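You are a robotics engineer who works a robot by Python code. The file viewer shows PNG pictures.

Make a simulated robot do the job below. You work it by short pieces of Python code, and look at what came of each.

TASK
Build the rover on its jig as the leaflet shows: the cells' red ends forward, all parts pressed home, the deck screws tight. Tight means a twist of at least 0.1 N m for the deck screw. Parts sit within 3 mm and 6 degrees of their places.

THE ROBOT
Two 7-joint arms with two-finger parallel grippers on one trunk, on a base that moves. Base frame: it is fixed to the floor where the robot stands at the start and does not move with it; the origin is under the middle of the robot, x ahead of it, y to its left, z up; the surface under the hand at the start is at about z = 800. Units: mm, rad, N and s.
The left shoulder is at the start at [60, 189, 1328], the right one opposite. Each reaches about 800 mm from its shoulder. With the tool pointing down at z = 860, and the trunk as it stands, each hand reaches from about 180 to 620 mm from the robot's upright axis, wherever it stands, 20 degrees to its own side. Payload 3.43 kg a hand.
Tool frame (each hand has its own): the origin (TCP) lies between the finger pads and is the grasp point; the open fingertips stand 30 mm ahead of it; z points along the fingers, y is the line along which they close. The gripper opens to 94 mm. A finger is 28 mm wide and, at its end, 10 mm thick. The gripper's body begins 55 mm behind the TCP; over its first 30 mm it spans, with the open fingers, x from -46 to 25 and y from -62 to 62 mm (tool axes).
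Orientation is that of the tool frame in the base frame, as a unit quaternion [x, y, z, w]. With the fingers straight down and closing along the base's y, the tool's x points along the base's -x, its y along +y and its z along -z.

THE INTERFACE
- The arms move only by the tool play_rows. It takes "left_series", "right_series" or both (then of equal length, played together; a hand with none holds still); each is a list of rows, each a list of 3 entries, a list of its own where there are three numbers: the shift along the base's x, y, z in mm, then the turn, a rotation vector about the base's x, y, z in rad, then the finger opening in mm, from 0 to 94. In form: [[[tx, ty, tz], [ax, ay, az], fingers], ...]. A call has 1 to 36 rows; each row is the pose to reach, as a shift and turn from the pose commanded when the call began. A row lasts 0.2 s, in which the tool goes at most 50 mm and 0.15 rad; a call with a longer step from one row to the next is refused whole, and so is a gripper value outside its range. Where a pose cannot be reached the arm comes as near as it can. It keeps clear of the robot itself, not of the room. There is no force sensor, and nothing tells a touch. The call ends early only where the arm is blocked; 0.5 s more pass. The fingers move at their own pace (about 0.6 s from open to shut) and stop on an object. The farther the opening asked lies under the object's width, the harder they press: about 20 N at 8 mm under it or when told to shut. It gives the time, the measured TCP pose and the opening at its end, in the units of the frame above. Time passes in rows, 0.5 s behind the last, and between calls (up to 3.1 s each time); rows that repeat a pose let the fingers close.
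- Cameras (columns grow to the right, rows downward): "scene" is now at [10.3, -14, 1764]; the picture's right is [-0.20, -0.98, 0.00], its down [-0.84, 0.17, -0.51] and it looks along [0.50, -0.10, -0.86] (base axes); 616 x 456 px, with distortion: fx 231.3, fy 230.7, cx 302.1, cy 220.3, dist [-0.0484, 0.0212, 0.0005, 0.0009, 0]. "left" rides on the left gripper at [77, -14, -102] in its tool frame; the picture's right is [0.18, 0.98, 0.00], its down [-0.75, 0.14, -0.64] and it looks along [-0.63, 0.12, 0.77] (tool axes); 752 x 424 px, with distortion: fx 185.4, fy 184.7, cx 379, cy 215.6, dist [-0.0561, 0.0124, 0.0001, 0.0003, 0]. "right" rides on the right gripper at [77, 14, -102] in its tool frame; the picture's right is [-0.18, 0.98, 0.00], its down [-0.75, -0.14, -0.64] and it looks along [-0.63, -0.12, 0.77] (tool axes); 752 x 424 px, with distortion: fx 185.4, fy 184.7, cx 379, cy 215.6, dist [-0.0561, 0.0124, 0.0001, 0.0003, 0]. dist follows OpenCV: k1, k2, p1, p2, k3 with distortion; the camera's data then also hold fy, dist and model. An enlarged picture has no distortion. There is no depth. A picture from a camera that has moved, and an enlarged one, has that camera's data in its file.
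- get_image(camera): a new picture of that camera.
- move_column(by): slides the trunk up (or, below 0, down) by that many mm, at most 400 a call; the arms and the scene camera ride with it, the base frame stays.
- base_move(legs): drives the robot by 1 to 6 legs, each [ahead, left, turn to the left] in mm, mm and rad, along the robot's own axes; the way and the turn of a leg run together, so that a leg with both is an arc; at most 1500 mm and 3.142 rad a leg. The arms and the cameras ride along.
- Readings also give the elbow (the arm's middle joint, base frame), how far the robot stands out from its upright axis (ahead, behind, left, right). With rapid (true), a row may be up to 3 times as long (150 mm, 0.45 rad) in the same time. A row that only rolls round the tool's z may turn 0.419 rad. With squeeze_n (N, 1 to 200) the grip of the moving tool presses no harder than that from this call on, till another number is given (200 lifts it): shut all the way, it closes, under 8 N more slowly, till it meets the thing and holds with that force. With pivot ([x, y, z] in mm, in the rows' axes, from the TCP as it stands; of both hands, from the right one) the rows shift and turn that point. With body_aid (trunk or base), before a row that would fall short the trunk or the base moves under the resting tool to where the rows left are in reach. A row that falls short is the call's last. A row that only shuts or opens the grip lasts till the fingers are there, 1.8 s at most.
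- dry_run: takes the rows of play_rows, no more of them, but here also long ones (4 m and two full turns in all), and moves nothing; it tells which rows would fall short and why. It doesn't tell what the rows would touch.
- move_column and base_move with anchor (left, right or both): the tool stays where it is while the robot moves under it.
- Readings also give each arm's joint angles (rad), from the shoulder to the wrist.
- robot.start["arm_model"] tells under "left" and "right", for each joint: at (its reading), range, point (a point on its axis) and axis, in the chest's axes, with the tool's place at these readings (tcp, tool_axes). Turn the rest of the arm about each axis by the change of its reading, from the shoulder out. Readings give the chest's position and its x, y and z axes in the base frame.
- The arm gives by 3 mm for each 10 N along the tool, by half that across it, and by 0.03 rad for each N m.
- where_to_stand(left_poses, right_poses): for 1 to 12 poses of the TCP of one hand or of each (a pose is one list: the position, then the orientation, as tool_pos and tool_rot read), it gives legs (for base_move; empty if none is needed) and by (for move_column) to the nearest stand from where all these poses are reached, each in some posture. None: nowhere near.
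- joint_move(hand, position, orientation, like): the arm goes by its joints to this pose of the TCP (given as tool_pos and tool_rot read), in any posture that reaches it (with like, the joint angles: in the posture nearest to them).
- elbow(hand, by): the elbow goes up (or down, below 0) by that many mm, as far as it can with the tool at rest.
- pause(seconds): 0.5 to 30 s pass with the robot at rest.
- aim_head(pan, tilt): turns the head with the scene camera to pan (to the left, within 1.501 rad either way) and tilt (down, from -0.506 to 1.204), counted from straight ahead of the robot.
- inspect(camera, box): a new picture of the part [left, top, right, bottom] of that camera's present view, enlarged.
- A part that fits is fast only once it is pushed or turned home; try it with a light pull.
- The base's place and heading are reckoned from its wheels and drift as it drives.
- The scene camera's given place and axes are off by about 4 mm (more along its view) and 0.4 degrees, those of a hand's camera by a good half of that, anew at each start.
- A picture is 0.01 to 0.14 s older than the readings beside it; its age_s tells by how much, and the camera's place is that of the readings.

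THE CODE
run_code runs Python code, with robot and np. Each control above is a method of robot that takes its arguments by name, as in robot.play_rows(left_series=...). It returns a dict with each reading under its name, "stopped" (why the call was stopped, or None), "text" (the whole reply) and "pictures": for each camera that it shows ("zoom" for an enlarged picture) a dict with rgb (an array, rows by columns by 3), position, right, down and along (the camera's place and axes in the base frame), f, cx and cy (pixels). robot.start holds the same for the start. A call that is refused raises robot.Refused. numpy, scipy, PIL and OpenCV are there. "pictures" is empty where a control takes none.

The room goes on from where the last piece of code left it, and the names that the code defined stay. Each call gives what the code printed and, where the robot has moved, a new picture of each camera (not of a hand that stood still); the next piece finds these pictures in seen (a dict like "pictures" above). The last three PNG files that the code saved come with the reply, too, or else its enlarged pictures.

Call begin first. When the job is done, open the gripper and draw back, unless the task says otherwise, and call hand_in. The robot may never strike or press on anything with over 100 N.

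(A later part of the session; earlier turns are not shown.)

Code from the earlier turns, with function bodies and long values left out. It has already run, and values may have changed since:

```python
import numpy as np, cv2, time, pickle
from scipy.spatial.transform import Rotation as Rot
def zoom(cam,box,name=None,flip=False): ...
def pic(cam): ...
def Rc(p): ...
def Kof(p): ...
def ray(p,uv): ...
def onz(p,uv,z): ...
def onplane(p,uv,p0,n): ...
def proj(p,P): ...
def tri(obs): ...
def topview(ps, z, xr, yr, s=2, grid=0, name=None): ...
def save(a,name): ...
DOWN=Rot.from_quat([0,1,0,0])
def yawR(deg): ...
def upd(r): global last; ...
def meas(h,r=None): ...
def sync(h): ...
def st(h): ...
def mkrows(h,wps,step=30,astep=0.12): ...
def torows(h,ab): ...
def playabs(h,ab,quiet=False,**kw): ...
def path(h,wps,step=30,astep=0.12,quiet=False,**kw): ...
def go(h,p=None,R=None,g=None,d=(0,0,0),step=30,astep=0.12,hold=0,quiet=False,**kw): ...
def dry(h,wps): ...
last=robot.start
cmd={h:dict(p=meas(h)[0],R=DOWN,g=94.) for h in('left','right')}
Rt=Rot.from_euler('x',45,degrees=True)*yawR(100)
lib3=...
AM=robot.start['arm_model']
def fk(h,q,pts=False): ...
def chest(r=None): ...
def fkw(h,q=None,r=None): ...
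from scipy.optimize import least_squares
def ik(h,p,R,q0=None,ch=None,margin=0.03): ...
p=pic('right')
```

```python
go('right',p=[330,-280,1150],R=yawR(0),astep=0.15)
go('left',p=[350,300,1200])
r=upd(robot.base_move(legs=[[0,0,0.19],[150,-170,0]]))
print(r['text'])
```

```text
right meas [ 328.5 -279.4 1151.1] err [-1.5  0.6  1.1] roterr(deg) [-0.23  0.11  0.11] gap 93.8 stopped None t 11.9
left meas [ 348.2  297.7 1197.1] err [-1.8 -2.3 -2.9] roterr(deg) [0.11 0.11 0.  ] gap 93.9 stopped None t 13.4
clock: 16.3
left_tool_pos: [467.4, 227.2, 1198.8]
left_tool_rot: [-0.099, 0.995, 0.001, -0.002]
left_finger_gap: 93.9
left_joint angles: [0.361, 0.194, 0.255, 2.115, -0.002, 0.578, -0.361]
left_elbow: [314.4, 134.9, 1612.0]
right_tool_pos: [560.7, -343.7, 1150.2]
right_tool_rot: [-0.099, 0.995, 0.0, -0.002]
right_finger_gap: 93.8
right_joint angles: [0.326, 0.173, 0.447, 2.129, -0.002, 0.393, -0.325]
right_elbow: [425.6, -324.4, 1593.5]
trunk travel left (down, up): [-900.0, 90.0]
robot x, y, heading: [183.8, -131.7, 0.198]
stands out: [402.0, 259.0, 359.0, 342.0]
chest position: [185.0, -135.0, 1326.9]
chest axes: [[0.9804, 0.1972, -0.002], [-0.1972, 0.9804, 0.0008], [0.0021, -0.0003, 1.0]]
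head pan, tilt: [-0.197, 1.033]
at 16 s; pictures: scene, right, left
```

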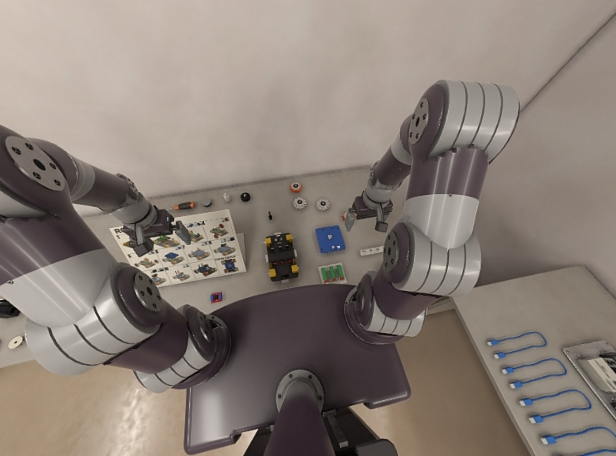

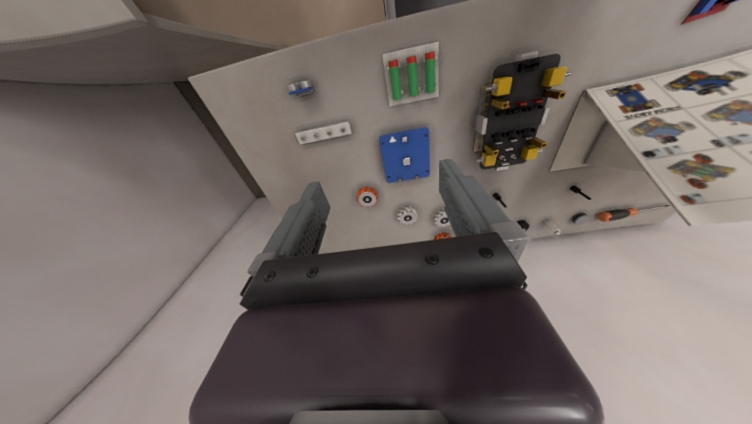

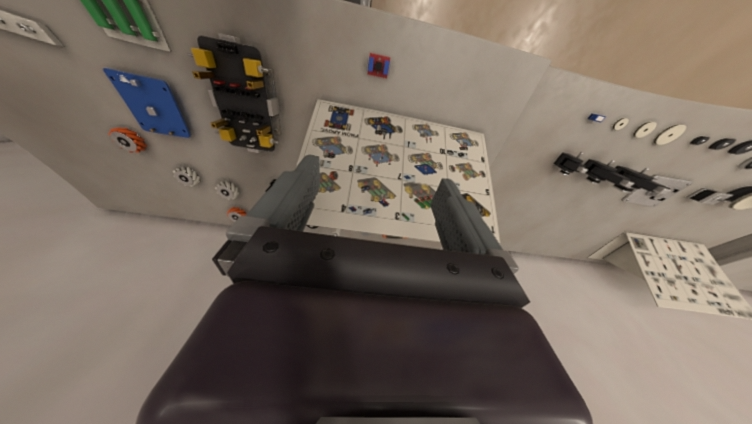

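```python
lib4=r'''
# table frame: p_base = W['R'] p + W['t']
CAL={h:dict(R=Rot.identity(),t=np.zeros(3)) for h in ('left','right','scene')}   # correction in camera axes
def toT(p): return W['R'].inv().apply(np.array(p,float)-W['t'])
def toB(p): return W['R'].apply(np.array(p,float))+W['t']
def meas(h,r=None):
    r=r or last
    return toT(r[h+'_tool_pos']),W['R'].inv()*Rot.from_quat(r[h+'_tool_rot'])
def chest(r=None):
    r=r or last
    return toT(r['chest position']),(W['R'].inv()*Rot.from_matrix(np.array(r['chest axes']).T)).as_matrix()
def torows(h,ab):
    c=cmd[h]
    return [[[float(x) for x in W['R'].apply(p-c['p'])],[float(x) for x in W['R'].apply((R*c['R'].inv()).as_rotvec())],float(g)] for p,R,g in ab]
def conv(p,cam):
    q=dict(p); M=(W['R'].inv()*Rot.from_matrix(Rc(p))); pos=toT(p['position'])
    q['raw']=(pos.copy(),M); q['cam']=cam
    return recal(q)
def recal(q):
    pos,M=q['raw']; c=CAL[q['cam']]
    q['position']=pos+M.apply(c['t']); m=(M*c['R']).as_matrix()
    q['right'],q['down'],q['along']=m[:,0],m[:,1],m[:,2]
    return q
def zoom(cam,box,name=None,flip=False):
    r=robot.inspect(camera=cam,box=[int(round(b)) for b in box])
    z=conv(r["pictures"]["zoom"],cam)
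    if name: save(z['rgb'][::-1,::-1] if flip else z['rgb'],name)
    return z
def pic(cam):
    r=robot.get_image(camera=cam)
    return conv(r["pictures"][cam],cam)
def zat(cam,P,k=6,name=None,p=None,flip=False):
    p=p or pic(cam); uv=proj(p,P) if len(P)==3 else np.array(P,float); H,Wd=p['rgb'].shape[:2]
    w,h=Wd/k/2,H/k/2
    u=np.clip(uv[0],w,Wd-w); v=np.clip(uv[1],h,H-h)
    return zoom(cam,[u-w,v-h,u+w,v+h],name,flip)
def setW(R,t):
    old={h:(toB(cmd[h]['p']),W['R']*cmd[h]['R']) for h in cmd}
    W['R']=R; W['t']=np.array(t,float)
    for h in cmd: cmd[h]['p']=toT(old[h][0]); cmd[h]['R']=R.inv()*old[h][1]
def basepose():
    x,y,a=last['robot x, y, heading']; return toT([x,y,0])[:2],a-W['R'].as_rotvec()[2]
def tile(ims,cols=2,name=None):
    ims=[i['rgb'] if isinstance(i,dict) else i for i in ims]
    H=max(i.shape[0] for i in ims); Wd=max(i.shape[1] for i in ims); rows=(len(ims)+cols-1)//cols
    o=np.zeros((rows*H,cols*Wd,3),np.uint8)
    for k,i in enumerate(ims): o[k//cols*H:k//cols*H+i.shape[0],k%cols*Wd:k%cols*Wd+i.shape[1]]=i
    if name: save(o,name)
    return o
def fl(z): return np.ascontiguousarray((z['rgb'] if isinstance(z,dict) else z)[::-1,::-1])
'''
open('lib4.py','w').write(lib4); exec(lib4)
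W=dict(R=Rot.from_euler('z',0.194),t=np.zeros(3))
for h in cmd: sync(h); print(cmd[h]['p'],np.degrees((cmd[h]['R']*DOWN.inv()).as_rotvec()))
print(basepose())
a=zoom('scene',[160,175,260,235]);b=zoom('right',[550,170,675,240])
tile([a,fl(b)],2,'a.png')
zs=[fl(zoom('left',bx)) for bx in ([345,165,415,225],[315,100,375,140],[355,105,415,145],[305,130,375,180])]
tile(zs,2,'b.png')
```

```text
[ 502.43  132.83 1198.8 ] [0.14 0.22 0.25]
[ 483.92 -445.35 1150.2 ] [0.02 0.23 0.25]
(array([ 154.96, -164.66]), np.float64(0.004000000000000031))
at 16 s; pictures: a.png, b.png
```

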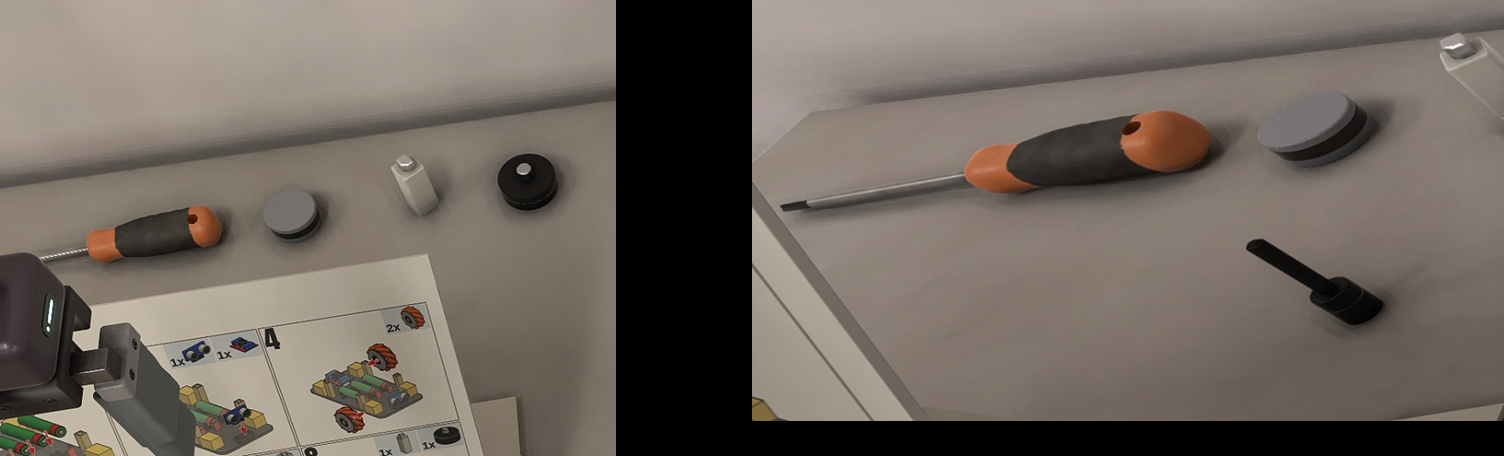

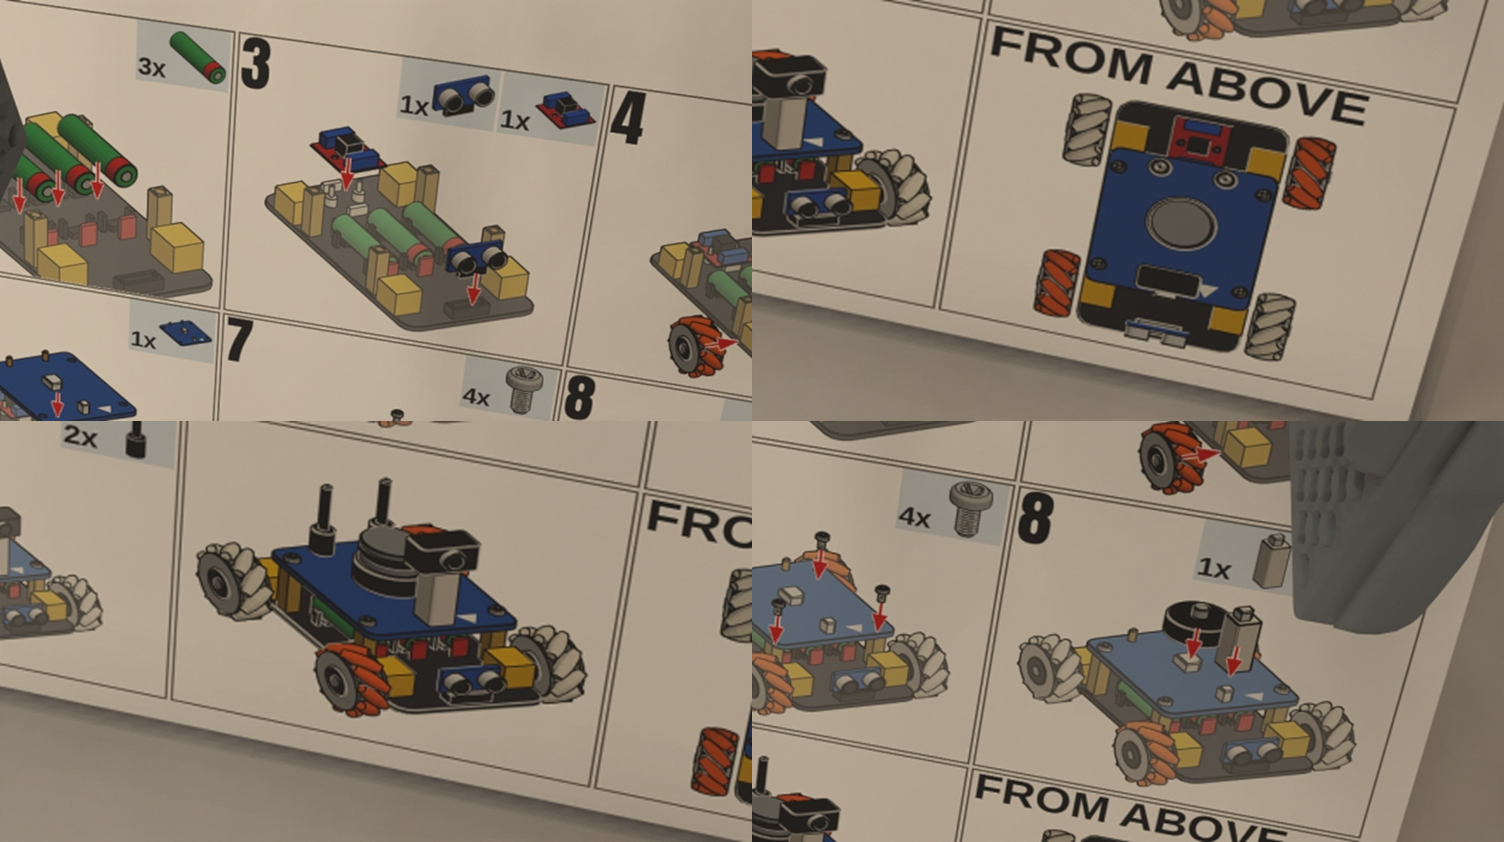

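```python
go('right',p=[560,-200,1100],R=DOWN)
go('right',p=[580,-190,985])
p=pic('right')
z=zoom('right',[230,10,530,180]); save(fl(z),'a.png')
ps=[p,z]
for P in ([470,-170,845],[520,-140,845],[520,-200,845],[580,-140,845],[580,-200,845],[640,-170,845]): ps.append(zat('right',P,4,p=p))
topview(ps,845,(420,700),(-290,-50),s=4,grid=20,name='b.png');
```

```text
right meas [ 561.28 -199.96 1103.  ] err [1.28 0.04 3.  ] roterr(deg) [-0.02 -0.23  0.13] gap 93.8 stopped None t 19.0
right meas [ 580.15 -187.97  985.  ] err [0.15 2.03 0.  ] roterr(deg) [-0.13 -0.1   0.13] gap 93.8 stopped None t 20.3
at 20 s; pictures: scene, right, a.png, b.png
```

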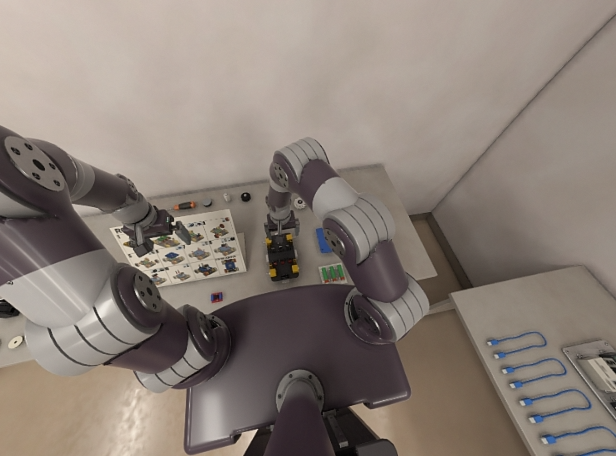

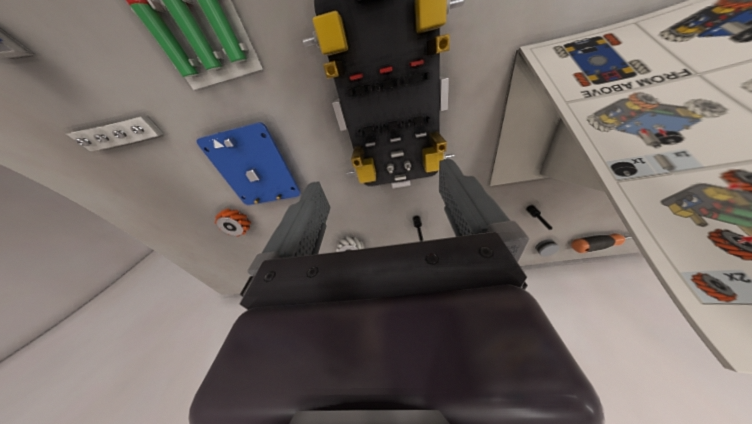

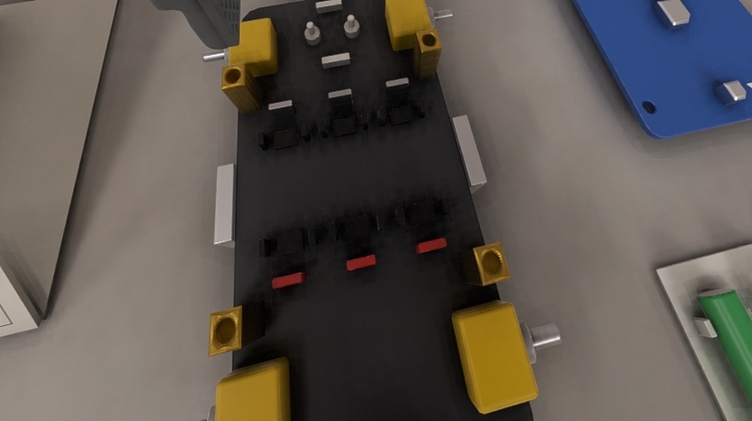

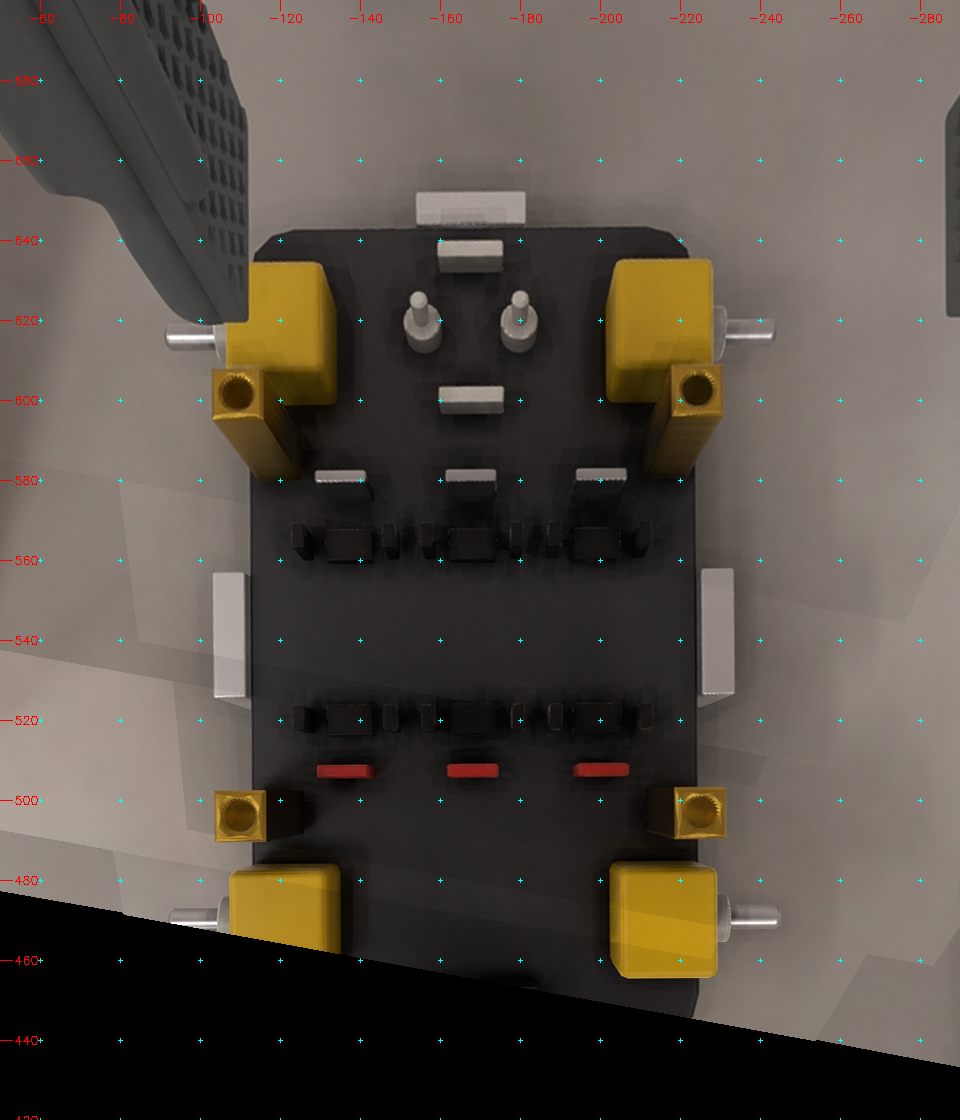

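```python
def mosaic(cam,z,xr,yr,s=3,k=3,grid=20,name='b.png',dx=None):
    p=pic(cam); ps=[p]; H,Wd=p['rgb'].shape[:2]
    G=np.array([[x,y,z] for x in np.linspace(xr[0],xr[1],25) for y in np.linspace(yr[0],yr[1],25)])
    uv=proj(p,G); ok=(uv[:,0]>3)&(uv[:,0]<Wd-3)&(uv[:,1]>3)&(uv[:,1]<H-3); G=G[ok]; uv=uv[ok]
    todo=np.ones(len(G),bool)
    while todo.any() and len(ps)<25:
        w,h=Wd/k/2,H/k/2; u=uv[todo]
        cnt=[((np.abs(u[:,0]-c[0])<w*0.85)&(np.abs(u[:,1]-c[1])<h*0.85)).sum() for c in u]
        i=np.flatnonzero(todo)[int(np.argmax(cnt))]
        zz=zat(cam,uv[i],k,p=p); ps.append(zz); q=proj(zz,G); hh,ww=zz['rgb'].shape[:2]
        todo&=~((q[:,0]>8)&(q[:,0]<ww-8)&(q[:,1]>8)&(q[:,1]<hh-8)); todo[i]=False
    ps=[ps[0]]+ps[:0:-1]
    topview(ps,z,xr,yr,s,grid,name); return ps
def pause(s=0.5): return upd(robot.pause(seconds=s))
go('right',p=[480,-470,985])
for i in range(3): pause(0.5); st('right')
V1=mosaic('right',805,(360,720),(-680,-280),s=3)
```

```text
right meas [ 480.8  -467.97  986.8 ] err [0.8  2.03 1.8 ] roterr(deg) [-0.02 -0.23  0.13] gap 93.8 stopped None t 23.2
right meas [ 481.04 -467.81  986.8 ] err [1.04 2.19 1.8 ] roterr(deg) [-0.02 -0.23  0.13] gap 93.8 stopped None t 23.7
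right meas [ 481.04 -467.81  986.8 ] err [1.04 2.19 1.8 ] roterr(deg) [-0.02 -0.23  0.13] gap 93.8 stopped None t 24.2
right meas [ 481.04 -467.81  986.8 ] err [1.04 2.19 1.8 ] roterr(deg) [-0.02 -0.23  0.13] gap 93.8 stopped None t 24.7
at 25 s; pictures: scene, right, b.png
```

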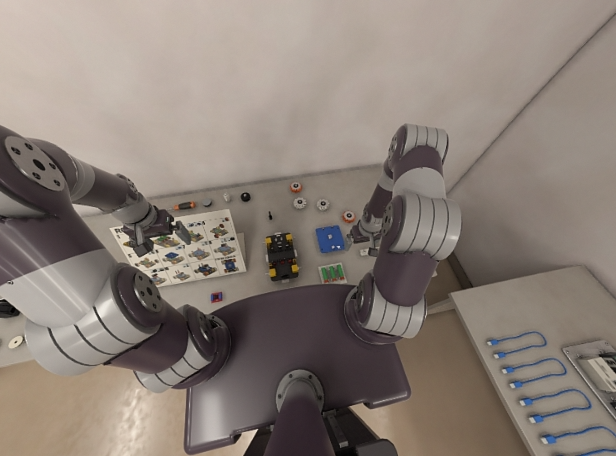

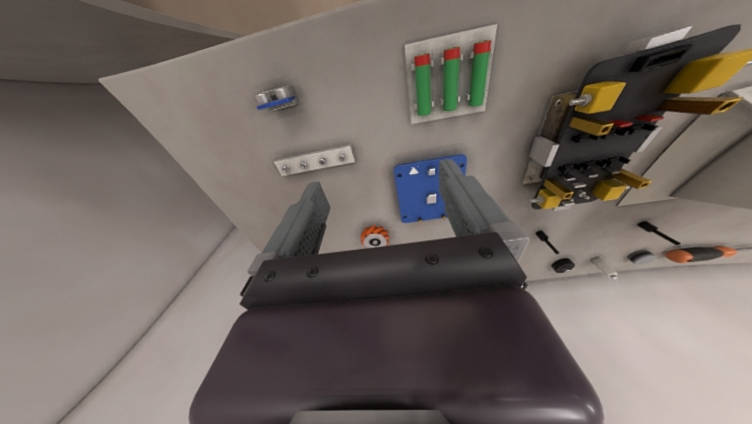

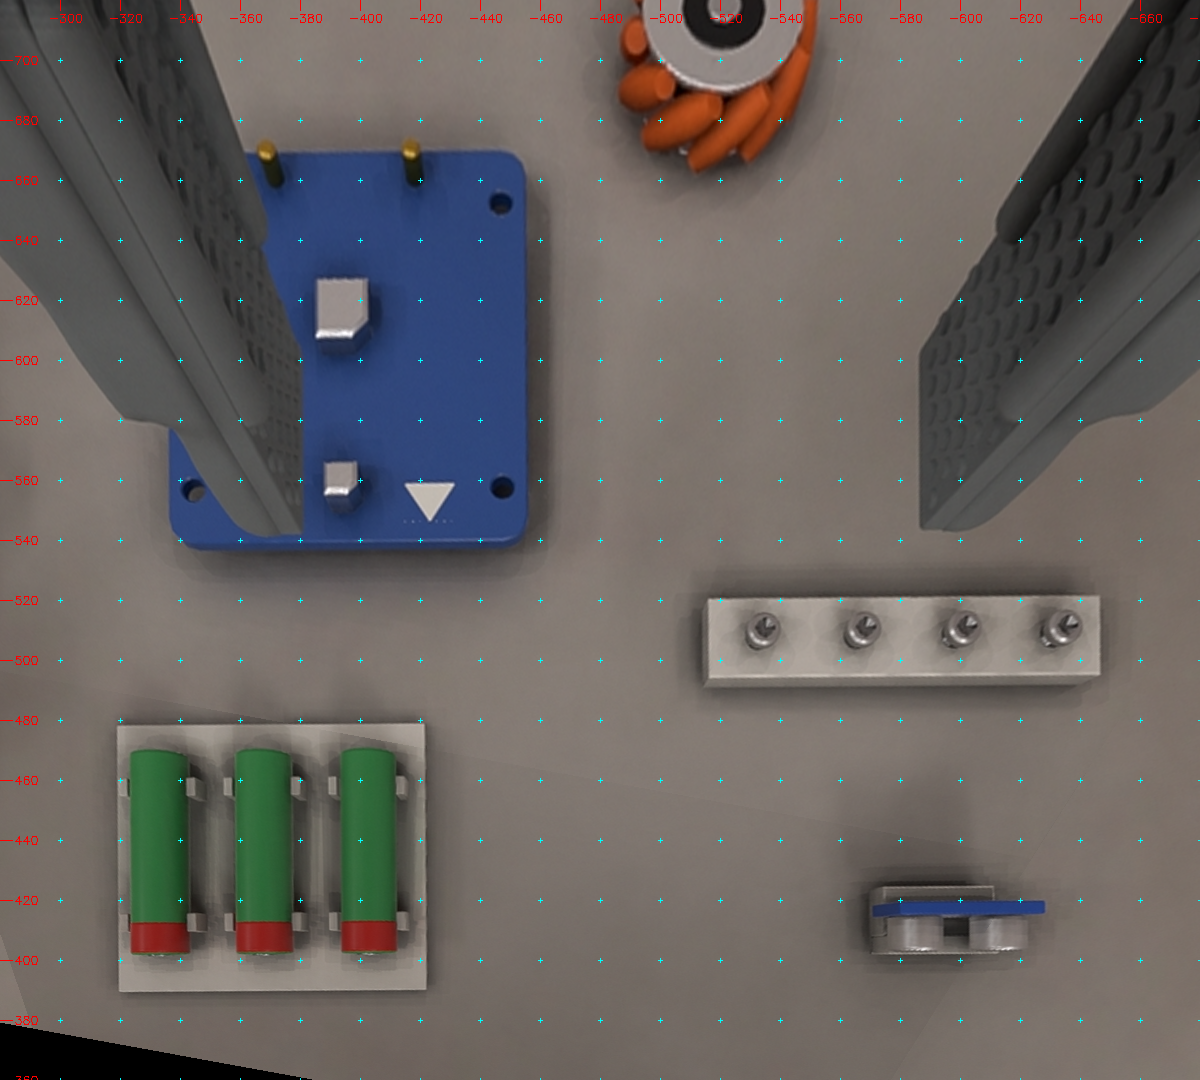

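```python
go('right',p=[490,-570,900])
p=pic('right')
a=zat('right',[505,-545,815],6,p=p); b=zat('right',[505,-605,815],6,p=p); c=zat('right',[412,-590,820],3,p=p)
tile([fl(a),fl(b),fl(c)],2,'a.png')
```

```text
right meas [ 492.31 -570.21  900.8 ] err [ 2.31 -0.21  0.8 ] roterr(deg) [-0.02 -0.23  0.25] gap 93.8 stopped None t 26.3
at 26 s; pictures: scene, right, a.png
```

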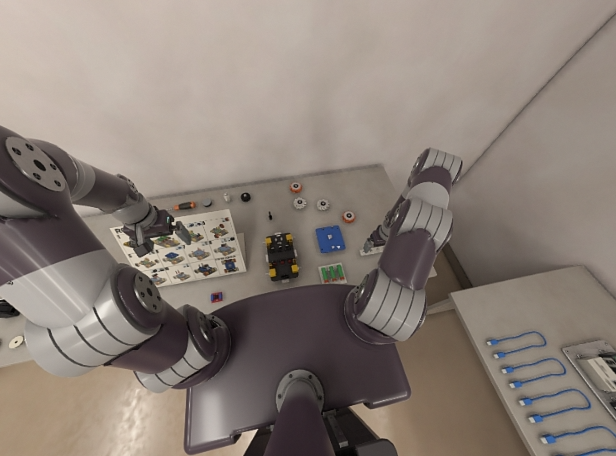

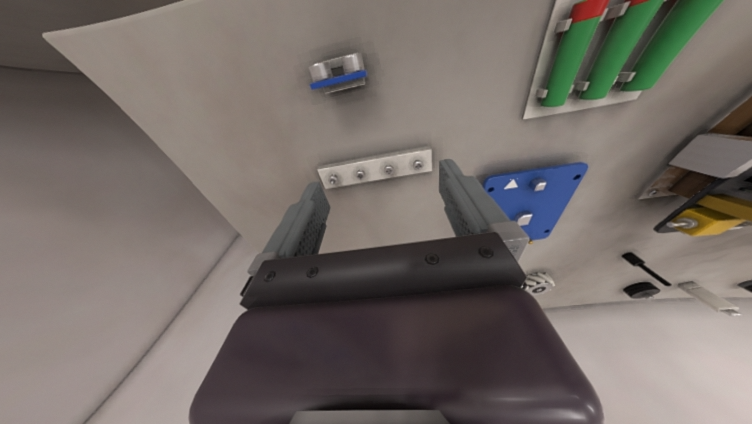

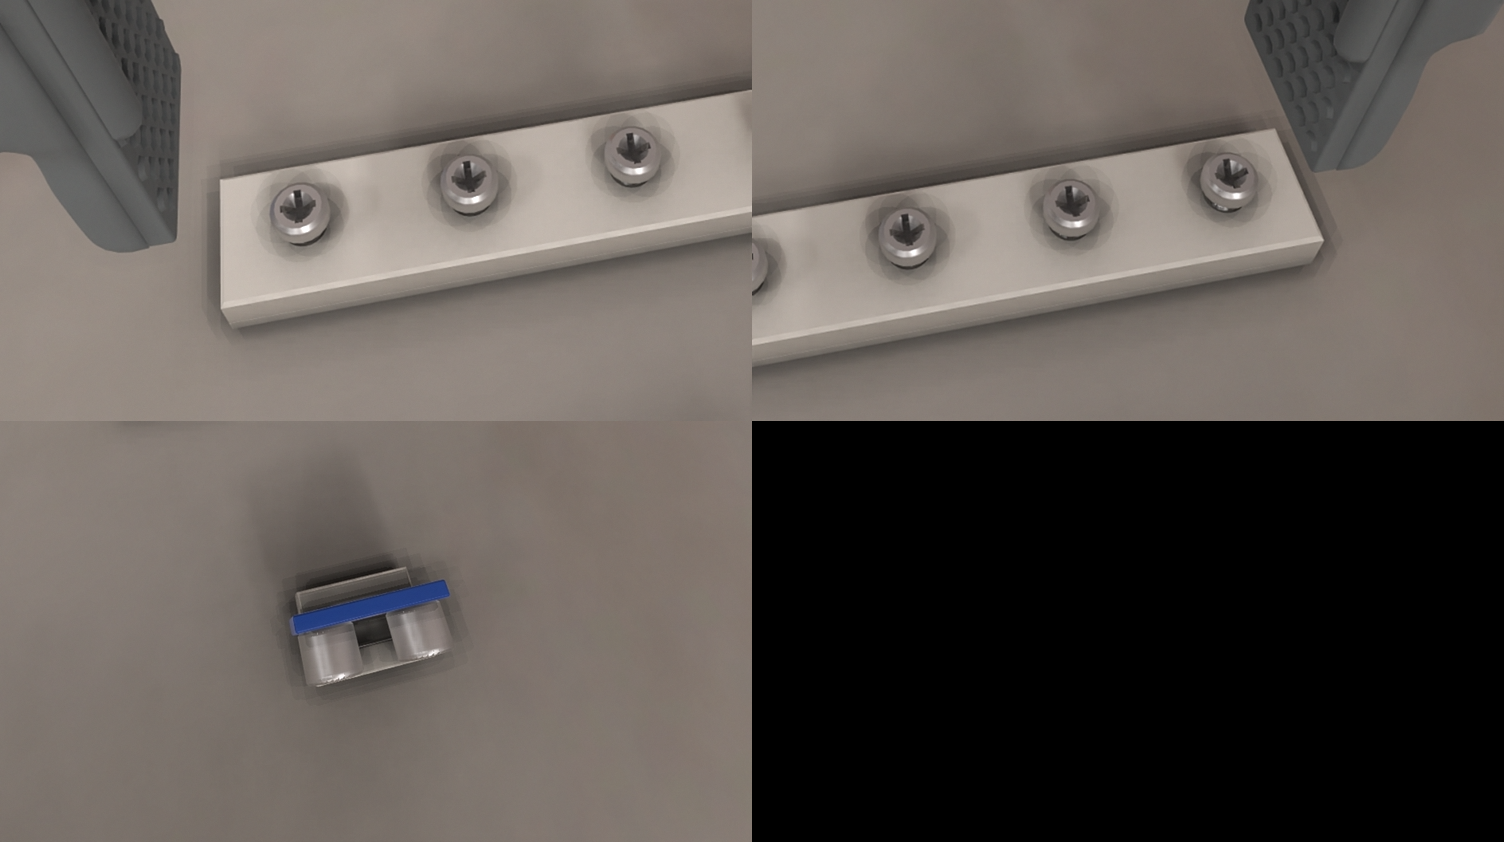

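```python
lib5=r'''
from scipy import ndimage as ndi
def patch(z,X,r=15,s=8):
    return topview(z,X[2],(X[0]-r,X[0]+r),(X[1]-r,X[1]+r),s)
def p2w(X,rc,r=15,s=8): return np.array([X[0]+r-rc[0]/s,X[1]+r-rc[1]/s,X[2]])
def blob(mask,amin,amax,s=8,fill=True,rmax=8):
    lab,n=ndi.label(mask); best=None; c0=np.array(mask.shape)/2
    for i in range(1,n+1):
        m=lab==i
        if m.sum()<amin*s*s*0.3: continue
        if m[0].any() or m[-1].any() or m[:,0].any() or m[:,-1].any(): continue
        if fill: m=ndi.binary_fill_holes(m)
        a=m.sum()/s/s
        if amin<a<amax:
            c=np.array(ndi.center_of_mass(m)); d=np.linalg.norm(c-c0)/s
            if d<rmax and (best is None or d<best[0]): best=(d,c,a)
    return best
def detect(kind,z,X):
    r=22 if kind=='ring' else 14
    im=patch(z,X,r); f=cv2.GaussianBlur(im.astype(np.float32),(0,0),1.5); R_,G_,B_=f[...,0],f[...,1],f[...,2]
    if kind=='tri':
        hi=np.percentile(R_,97); lo=np.median(R_); b=blob(R_>(hi+lo)/2,70,140) if hi-lo>50 else None
    elif kind=='hole':
        d=B_-R_; ref=np.median(d[d>30]) if (d>30).mean()>0.3 else 1e3; b=blob(d<0.62*ref,25,60)
    elif kind=='ring':
        g=f.mean(2); b=blob(g<(np.percentile(g,80)+np.percentile(g,8))/2,330,560,rmax=10)
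    if b is None: return None,im
    cv2.drawMarker(im,(int(round(b[1][1])),int(round(b[1][0]))),(255,0,0),cv2.MARKER_CROSS,12,1)
    return (p2w(X,b[1],r),b[2]),im
def camtcp(p,h):
    pos,M=p['raw']; T=M*CAMR[h].inv()
    return pos-T.apply(CAMT[h]),T
'''
open('lib5.py','w').write(lib5); exec(lib5)
CAMT={'left':np.array([77,-14,-102.]),'right':np.array([77,14,-102.])}
CAMR={}
for h in ('left','right'):
    p=robot.start['pictures'][h]; CAMR[h]=Rot.from_quat(robot.start[h+'_tool_rot']).inv()*Rot.from_matrix(Rc(p)); print(CAMR[h].as_matrix().T.round(4).tolist())
F={'tri':('tri',[555,-423,805]),'h1':('hole',[557,-447,805]),'h2':('hole',[652,-446,805]),'h3':('hole',[557,-344,805]),'h4':('hole',[652,-344,805]),
   'w1':('ring',[684,-518,826]),'w2':('ring',[781,-411,826]),'w3':('ring',[818,-300,826])}
F={k:(v[0],np.array(v[1],float)) for k,v in F.items()}
VIEWS={'right':[],'left':[]}
def collect(h,show=None):
    r=pause(0.5); p=pic(h); obs={}; ims=[]
    for k,(kind,X) in F.items():
        uv=proj(p,X)
        if not(15<uv[0]<737 and 12<uv[1]<300): continue
        z=zat(h,X,6,p=p); d,im=detect(kind,z,X); ims.append(cv2.resize(im,(200,200)))
        if d is not None:
            pos,M=z['raw']; v=Rc(z).T@(d[0]-z['position']); obs[k]=(v[:2]/v[2],d[0],d[1])
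    V=dict(raw=p['raw'],obs=obs,meas=meas(h),cmd=(cmd[h]['p'].copy(),cmd[h]['R']),fk=fkw(h)[:2],q=last[h+'_joint angles'],chest=chest())
    VIEWS[h].append(V)
    ct=camtcp(p,h)
    print('cmd',V['cmd'][0],'meas-cmd',V['meas'][0]-V['cmd'][0],'cam-cmd',ct[0]-V['cmd'][0],'fk-cmd',V['fk'][0]-V['cmd'][0],'n',len(obs))
    if show: tile(ims,4,show); print({k:(o[1],round(o[2])) for k,o in obs.items()})
go('right',p=[490,-570,980]);go('right',p=[620,-420,980])
collect('right','a.png')
```

```text
[[0.1846, 0.9828, -0.0007], [-0.7548, 0.1413, -0.6406], [-0.6295, 0.1188, 0.7679]]
[[-0.1877, 0.9822, 0.0007], [-0.7529, -0.1435, -0.6423], [-0.6308, -0.1211, 0.7664]]
right meas [ 490.92 -571.05  980.4 ] err [ 0.92 -1.05  0.4 ] roterr(deg) [-0.03 -0.34  0.13] gap 93.8 stopped None t 27.3
right meas [ 617.31 -419.48  980.7 ] err [-2.69  0.52  0.7 ] roterr(deg) [-0.24 -0.09  0.13] gap 93.8 stopped None t 29.1
cmd [ 620. -420.  980.] meas-cmd [-1.22 -0.28  2.2 ] cam-cmd [-0.92  0.8   2.16] fk-cmd [-3.64  1.64  2.38] n 5
{'h1': (array([ 551.55, -449.27,  805.  ]), 47), 'h2': (array([ 645.8 , -448.57,  805.  ]), 36), 'h3': (array([ 550.81, -346.12,  805.  ]), 47), 'h4': (array([ 645.26, -345.81,  805.  ]), 40), 'w2': (array([ 785.55, -409.36,  826.  ]), 516)}
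at 30 s; pictures: scene, right, a.png
```

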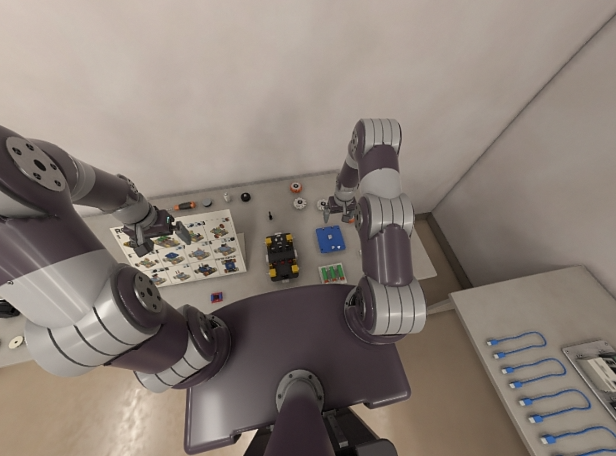

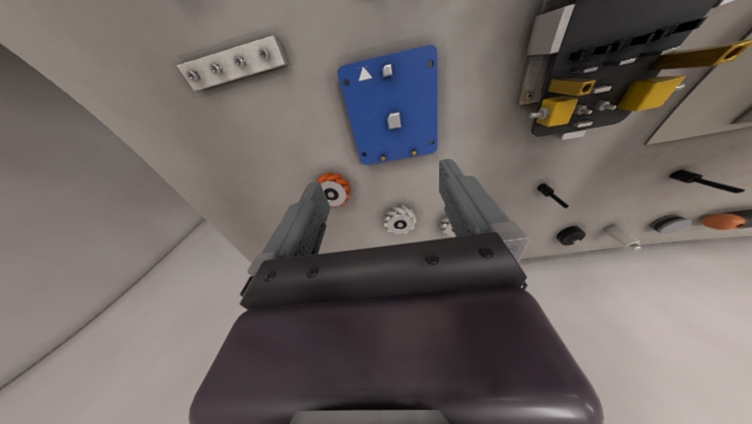

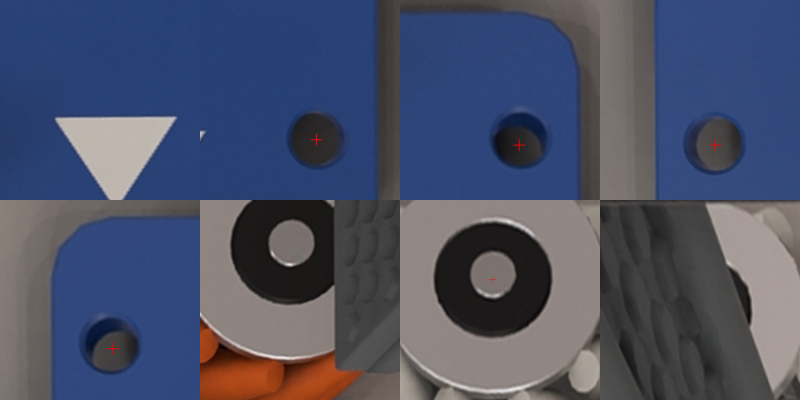

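```python
src=lib5.replace("d=B_-R_; ref=np.median(d[d>30]) if (d>30).mean()>0.3 else 1e3; b=blob(d<0.62*ref,25,60)","d=(B_-R_)/(B_+R_+5); b=blob(d<0.22,12,60) if (d>0.3).mean()>0.4 else None")
lib5=src; open('lib5.py','w').write(lib5); exec(lib5)
F.update({'tri':('tri',np.array([549,-425,814.])),'h1':('hole',np.array([551,-449,812.])),'h2':('hole',np.array([643,-448,812.])),'h3':('hole',np.array([551,-347,812.])),'h4':('hole',np.array([643,-347,812.])),'w1':('ring',np.array([690,-517,827.])),'w2':('ring',np.array([785,-409,827.]))})
VIEWS['right']=[]
collect('right','a.png')
for p_,yaw in [([600,-420,920],0),([560,-460,930],30),([620,-400,930],60),([620,-380,950],90),([640,-420,1000],-40),([620,-440,930],-80),([600,-440,930],-120),([560,-400,930],-160),([600,-400,1000],-160),([600,-420,930],-100)]:
    go('right',p=p_,R=yawR(yaw),astep=0.14,quiet=True); collect('right')
collect('right','b.png')
```

```text
cmd [ 620. -420.  980.] meas-cmd [-1.37 -0.55  2.2 ] cam-cmd [-1.03  0.62  2.28] fk-cmd [-3.74  1.04  3.29] n 6
{'tri': (array([ 548.14, -424.55,  814.  ]), 105), 'h1': (array([ 551.36, -448.17,  812.  ]), 37), 'h2': (array([ 643.02, -447.52,  812.  ]), 24), 'h3': (array([ 550.65, -347.76,  812.  ]), 37), 'h4': (array([ 642.43, -347.4 ,  812.  ]), 27), 'w2': (array([ 784.64, -409.45,  827.  ]), 512)}
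cmd [ 600. -420.  920.] meas-cmd [-0.06 -0.75  1.1 ] cam-cmd [-0.03  0.09  2.17] fk-cmd [-2.19  0.04  2.76] n 4
cmd [ 560. -460.  930.] meas-cmd [0.18 0.28 2.1 ] cam-cmd [0.34 0.67 1.73] fk-cmd [-0.77  1.24  3.36] n 4
cmd [ 620. -400.  930.] meas-cmd [0.49 3.44 1.9 ] cam-cmd [0.94 3.29 1.69] fk-cmd [-0.24  3.91  2.68] n 6
cmd [ 620. -380.  950.] meas-cmd [-0.67  2.42  1.6 ] cam-cmd [-0.81  2.85  2.5 ] fk-cmd [-1.41  2.47  3.5 ] n 6
cmd [ 640. -420. 1000.] meas-cmd [ 1.    1.27 -0.1 ] cam-cmd [2.36 0.9  0.76] fk-cmd [-0.54  0.69  1.93] n 7
cmd [ 620. -440.  930.] meas-cmd [0.28 1.39 1.3 ] cam-cmd [0.47 0.55 3.15] fk-cmd [-0.21  2.1   4.13] n 7
cmd [ 600. -440.  930.] meas-cmd [-0.1   0.91  1.  ] cam-cmd [ 0.28 -1.55  2.  ] fk-cmd [-1.62  1.25  3.4 ] n 6
cmd [ 560. -400.  930.] meas-cmd [-0.83  2.04  1.  ] cam-cmd [ 1.42 -0.14  3.23] fk-cmd [-0.71  2.19  3.9 ] n 5
cmd [ 600. -400. 1000.] meas-cmd [-2.02  1.44 -1.1 ] cam-cmd [-0.93  1.91  0.44] fk-cmd [-3.6   3.59  1.31] n 6
cmd [ 600. -420.  930.] meas-cmd [-0.97  1.36  1.1 ] cam-cmd [-0.37  1.69  1.09] fk-cmd [-2.19  2.13  2.18] n 6
cmd [ 600. -420.  930.] meas-cmd [-0.95  1.46  1.2 ] cam-cmd [-0.28  1.78  1.09] fk-cmd [-2.16  2.14  2.2 ] n 6
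{'tri': (array([ 543.79, -427.45,  814.  ]), 106), 'h1': (array([ 547.42, -450.45,  812.  ]), 22), 'h2': (array([ 639.6 , -449.86,  812.  ]), 24), 'h3': (array([ 546.81, -350.08,  812.  ]), 30), 'h4': (array([ 639.32, -349.63,  812.  ]), 41), 'w2': (array([ 783.21, -409.89,  827.  ]), 520)}
at 52 s; pictures: scene, right, a.png, b.png
```

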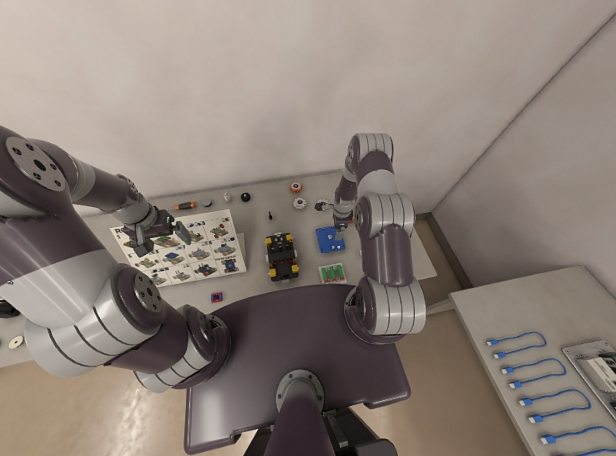

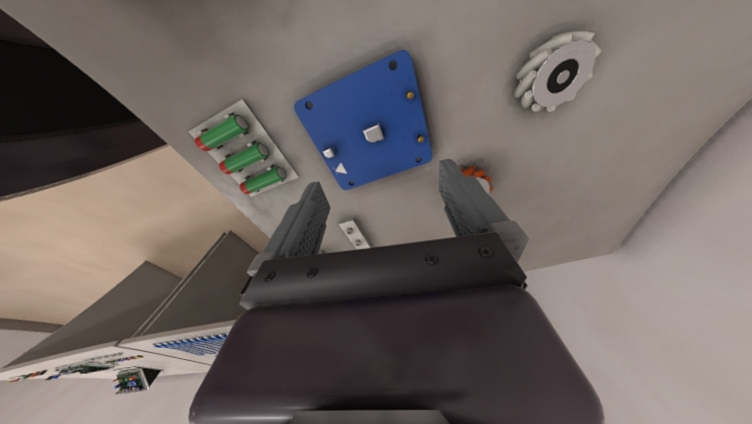

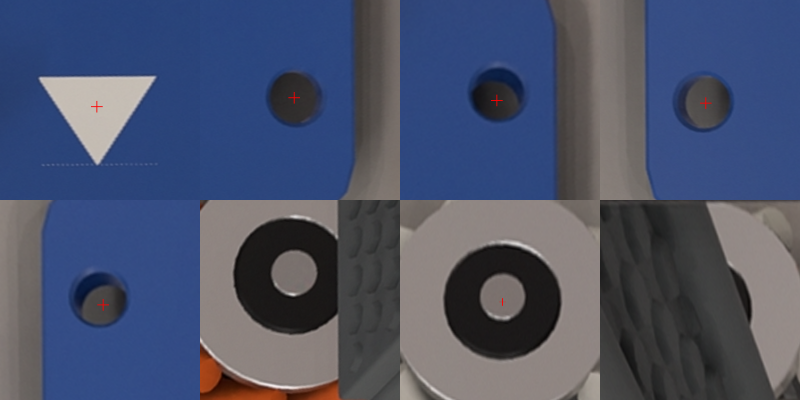

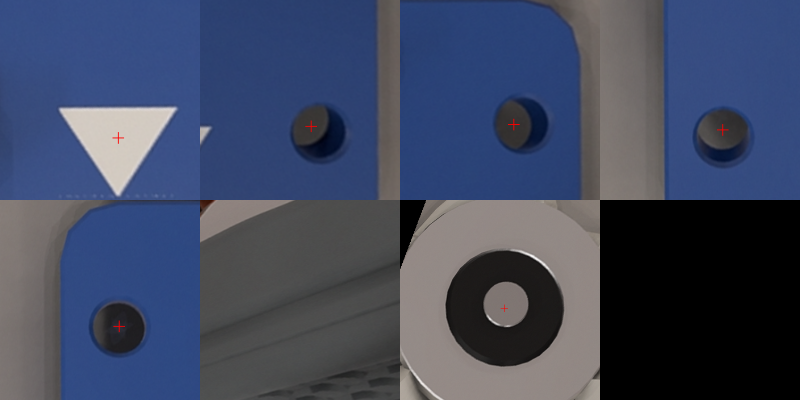

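```python
def ba(h,srcname,views=None,sp=0.7,sr=0.12,fixF=None,verbose=True):
    Vs=views or VIEWS[h]; keys=sorted({k for V in Vs for k in V['obs']}); nk=len(keys)
    def base(V):
        if srcname=='cam': return V['raw']
        p,R=V[srcname]; return p+R.apply(CAMT[h]),R*CAMR[h]
    Bs=[base(V) for V in Vs]
    def f(x,det=False):
        ct,cr=x[:3],Rot.from_rotvec(x[3:6]*0.01); X=x[6:6+3*nk].reshape(-1,3); E=x[6+3*nk:].reshape(-1,6); res=[]
        for V,(pos,M),e in zip(Vs,Bs,E):
            tcp=pos-(M*CAMR[h].inv()).apply(CAMT[h]); Re=Rot.from_rotvec(e[3:]*0.01)
            P=tcp+Re.apply(pos+M.apply(ct)-tcp)+e[:3]; Mi=(Re*M*cr).inv()
            for k,o in V['obs'].items():
                v=Mi.apply(X[keys.index(k)]-P); res.append((v[:2]/v[2]-o[0])*v[2]/0.15)
        res=np.concatenate(res)
        if det: return res*0.15
        ex=[(X[i]-fixF[k])/0.2 for i,k in enumerate(keys) if fixF and k in fixF]
        return np.r_[res,(E[:,:3]/sp).ravel(),(E[:,3:]*0.573/sr).ravel(),x[:3]/3,x[3:6]/0.6,np.ravel(ex)]
    x0=np.r_[np.zeros(6),np.ravel([F[k][1] for k in keys]),np.zeros(6*len(Vs))]
    s=least_squares(f,x0,loss='soft_l1',f_scale=1.5); x=s.x; E=x[6+3*nk:].reshape(-1,6)
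    cov=np.linalg.inv(s.jac.T@s.jac)
    print(srcname,'cost',round(s.cost,1),'t(cam)',x[:3],'t(tool)',CAMR[h].apply(x[:3]),'rot deg',x[3:6]*0.573,'sd',np.sqrt(np.diag(cov))[:6],'rms',f(x,True).std().round(3),'E',E[:,:3].std(0),E[:,3:].std(0)*0.573)
    X=dict(zip(keys,x[6:6+3*nk].reshape(-1,3)))
    if verbose: print(X)
    return x[:3],Rot.from_rotvec(x[3:6]*0.01),X,E
sol={s:ba('right',s) for s in ('cam','meas','cmd','fk')}
print(np.c_[sol['cam'][3][:,:3],sol['meas'][3][:,:3],sol['cmd'][3][:,:3],sol['fk'][3][:,:3]])
```

```text
cam cost 17.7 t(cam) [-1.29 -1.38 -0.89] t(tool) [ 1.84 -0.97  0.2 ] rot deg [-0.18  0.18  0.05] sd [0.49 2.06 2.42 0.13 0.33 0.38] rms 0.054 E [0.44 0.5  0.36] [0.03 0.03 0.06]
{'h1': array([ 549.68, -447.55,  817.23]), 'h2': array([ 639.75, -446.92,  817.28]), 'h3': array([ 548.9 , -349.45,  817.12]), 'h4': array([ 639.09, -348.73,  817.35]), 'tri': array([ 546.56, -424.5 ,  820.36]), 'w1': array([ 694.78, -515.78,  826.  ]), 'w2': array([ 784.75, -409.39,  825.92]), 'w3': array([ 814.64, -298.25,  826.3 ])}
meas cost 19.7 t(cam) [-1.06 -1.06 -1.06] t(tool) [ 1.67 -0.76 -0.13] rot deg [-0.14  0.34 -0.06] sd [0.51 2.05 2.41 0.13 0.35 0.4 ] rms 0.054 E [0.36 0.56 0.56] [0.03 0.02 0.06]
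{'h1': array([ 549.41, -447.33,  817.22]), 'h2': array([ 639.29, -446.65,  817.29]), 'h3': array([ 548.57, -349.42,  817.03]), 'h4': array([ 638.58, -348.67,  817.38]), 'tri': array([ 546.27, -424.31,  820.34]), 'w1': array([ 694.26, -515.35,  826.  ]), 'w2': array([ 784.13, -409.18,  825.74]), 'w3': array([ 814.31, -297.96,  825.74])}
cmd cost 32.2 t(cam) [-1.12 -1.18 -0.86] t(tool) [ 1.64 -0.82  0.1 ] rot deg [-0.31  0.13  0.23] sd [0.51 2.05 2.41 0.13 0.34 0.4 ] rms 0.061 E [0.74 0.76 0.67] [0.04 0.04 0.1 ]
{'h1': array([ 549.24, -448.14,  815.69]), 'h2': array([ 639.3 , -448.35,  815.54]), 'h3': array([ 549.34, -350.08,  815.64]), 'h4': array([ 639.5 , -350.14,  815.75]), 'tri': array([ 546.32, -425.06,  818.84]), 'w1': array([ 693.81, -517.78,  824.35]), 'w2': array([ 784.97, -412.18,  823.69]), 'w3': array([ 816.52, -300.75,  823.79])}
fk cost 15.3 t(cam) [-0.81 -0.83 -0.83] t(tool) [ 1.3  -0.57 -0.1 ] rot deg [-0.16  0.26  0.03] sd [0.48 2.02 2.38 0.13 0.33 0.38] rms 0.054 E [0.47 0.17 0.24] [0.01 0.05 0.07]
{'h1': array([ 548.41, -446.48,  819.44]), 'h2': array([ 638.1 , -446.07,  819.61]), 'h3': array([ 547.86, -348.78,  819.24]), 'h4': array([ 637.69, -348.28,  819.7 ]), 'tri': array([ 545.34, -423.51,  822.55]), 'w1': array([ 692.77, -514.78,  828.42]), 'w2': array([ 782.64, -409.08,  828.34]), 'w3': array([ 812.93, -298.32,  828.61])}
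[[-0.57 -0.01 -0.1  -0.61  0.69 -0.75 -1.98 -0.74  0.2   0.19 -0.26 -0.18]
 [-0.09 -0.06 -0.57 -0.51  0.41 -0.27 -0.66 -1.11 -0.41  0.23  0.2  -0.09]
 [ 0.13  0.2   0.44  0.25  0.41 -0.14 -0.18 -0.09  0.38 -0.12  0.04 -0.02]
 [ 0.15  0.38  0.43  0.43  0.06 -0.47  0.4   1.93  0.3   0.05  0.06  0.56]
 [ 0.1  -0.74 -0.07  0.15 -0.11  0.11 -0.54  0.29  0.49 -0.21  0.01  0.02]
 [-0.31 -0.52  0.05 -0.14 -1.08  0.04  0.73 -0.5  -1.05  0.04 -0.01 -0.19]
 [ 0.54  0.24 -0.5  -0.28 -0.51  0.6   0.76  0.24  0.78 -1.13 -0.27 -0.35]
 [ 0.    1.12  0.49 -0.42 -0.57  0.77  0.13 -0.7   0.66 -0.21 -0.04  0.23]
 [-1.07  0.62 -0.56  0.53 -0.64  0.79  0.66  0.11  0.67 -0.41 -0.01 -0.24]
 [-0.08 -0.19  0.08  0.23  0.87  0.73 -0.5   0.75 -1.13  0.94 -0.21  0.  ]
 [ 0.54 -0.39  0.11  0.17  0.18 -0.58  0.18  0.15 -0.69  0.27  0.23  0.16]
 [ 0.42 -0.42  0.12  0.12  0.13 -0.67  0.14  0.19 -0.67  0.22  0.27  0.15]]
at 52 s; pictures: none, as the robot has not moved
```

```python
for k,X in sol['cam'][2].items(): F[k]=(F[k][0],X)
def tiltR(yaw=0,pitch=0,roll=0):
    # pitch>0: fingers lean toward +u(x); roll>0: fingers lean toward +v(y)
    return Rot.from_euler('x',roll,degrees=True)*Rot.from_euler('y',-pitch,degrees=True)*yawR(yaw)
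for p_,R_ in [([600,-420,950],tiltR(0)),([600,-420,900],tiltR(0,30)),([620,-400,920],tiltR(0,45)),([600,-420,950],tiltR(0)),([570,-420,930],tiltR(0,-15)),([600,-430,920],tiltR(0,10,30)),([600,-380,920],tiltR(0,10,-25)),([600,-420,950],tiltR(0))]:
    q,e1,e2=ik('right',p_,R_)
    if e1>1 or e2>0.01: print('skip',p_,e1,e2); continue
    go('right',p=p_,R=R_,quiet=True); collect('right')
sol={s:ba('right',s,verbose=False) for s in ('cam','meas','fk')}
FP=[]
for g in (94,40,6):
    go('right',g=g,hold=3,quiet=True); p=pic('right'); gg=last['right_finger_gap']
    for sg in (1,-1):
        Xt=np.array([0,sg*gg/2,30]); v=CAMR['right'].inv().apply(Xt-CAMT['right']); uv=v[:2]/v[2]*185+[379,215.6]
        z=zat('right',uv,6,p=p); FP.append((gg,sg,z))
def tool2pix(h,z,X,cal=True):
    c=CAL[h]; v=CAMR[h].inv().apply(np.atleast_2d(X)-CAMT[h])
    if cal: v=c['R'].inv().apply(v-c['t'])
    return v[:,:2]/v[:,2:]*z['f']+[z['cx'],z['cy']]
CAL['right']=dict(t=sol['cam'][0],R=sol['cam'][1])
ims=[]
for gg,sg,z in FP:
    im=z['rgb'].copy()
    for uv in tool2pix('right',z,[[14,sg*gg/2,30],[-14,sg*gg/2,30],[14,sg*(gg/2+10),30],[0,sg*gg/2,0]]): cv2.drawMarker(im,tuple(int(round(a)) for a in uv),(255,0,0),cv2.MARKER_CROSS,9,1)
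    ims.append(im); print(gg)
tile(ims,2,'a.png')
```

```text
cmd [ 600. -420.  950.] meas-cmd [-0.38  0.74  0.9 ] cam-cmd [-0.66 -0.18  1.67] fk-cmd [-2.56  0.32  2.41] n 4
cmd [ 600. -420.  900.] meas-cmd [-1.69  0.28 15.4 ] cam-cmd [-0.17 -0.33 16.64] fk-cmd [-3.18 -0.07 16.63] n 4
skip [620, -400, 920] 3.111817621885118 0.06334172843629574
cmd [ 600. -420.  950.] meas-cmd [ -0.55  -0.15 -10.7 ] cam-cmd [ 0.32  0.05 -9.21] fk-cmd [ -2.27  -0.2  -10.17] n 6
cmd [ 570. -420.  930.] meas-cmd [ 0.07 -0.8  -8.5 ] cam-cmd [ 1.83  0.88 -8.14] fk-cmd [-1.35  0.91 -8.38] n 4
cmd [ 600. -430.  920.] meas-cmd [ 0.52 -0.24 -8.4 ] cam-cmd [ 0.92  0.05 -8.4 ] fk-cmd [-0.5  -0.11 -7.81] n 5
cmd [ 600. -380.  920.] meas-cmd [  1.02   0.51 -10.8 ] cam-cmd [ 1.11  2.2  -9.67] fk-cmd [ 0.41  0.31 -9.68] n 5
skip [600, -420, 950] 2.0055158873198686 0.04885060043115359
cam cost 25.0 t(cam) [-1.2  -1.22 -0.96] t(tool) [ 1.75 -0.89  0.05] rot deg [-0.15  0.15  0.1 ] sd [0.38 0.69 1.03 0.11 0.21 0.22] rms 0.051 E [0.49 0.52 0.4 ] [0.03 0.03 0.05]
meas cost 29.9 t(cam) [-1.04 -0.61 -1.4 ] t(tool) [ 1.54 -0.77 -0.68] rot deg [-0.12  0.32 -0.02] sd [0.39 0.7  1.02 0.11 0.21 0.23] rms 0.053 E [0.38 0.54 0.63] [0.03 0.03 0.06]
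fk cost 27.6 t(cam) [-0.56 -0.3  -1.54] t(tool) [ 1.3  -0.32 -0.99] rot deg [-0.12  0.2   0.09] sd [0.38 0.74 1.03 0.11 0.21 0.23] rms 0.054 E [0.46 0.41 0.58] [0.02 0.05 0.06]
93.8
93.8
40.1
40.1
6.0
6.0
at 71 s; pictures: scene, right, a.png
```

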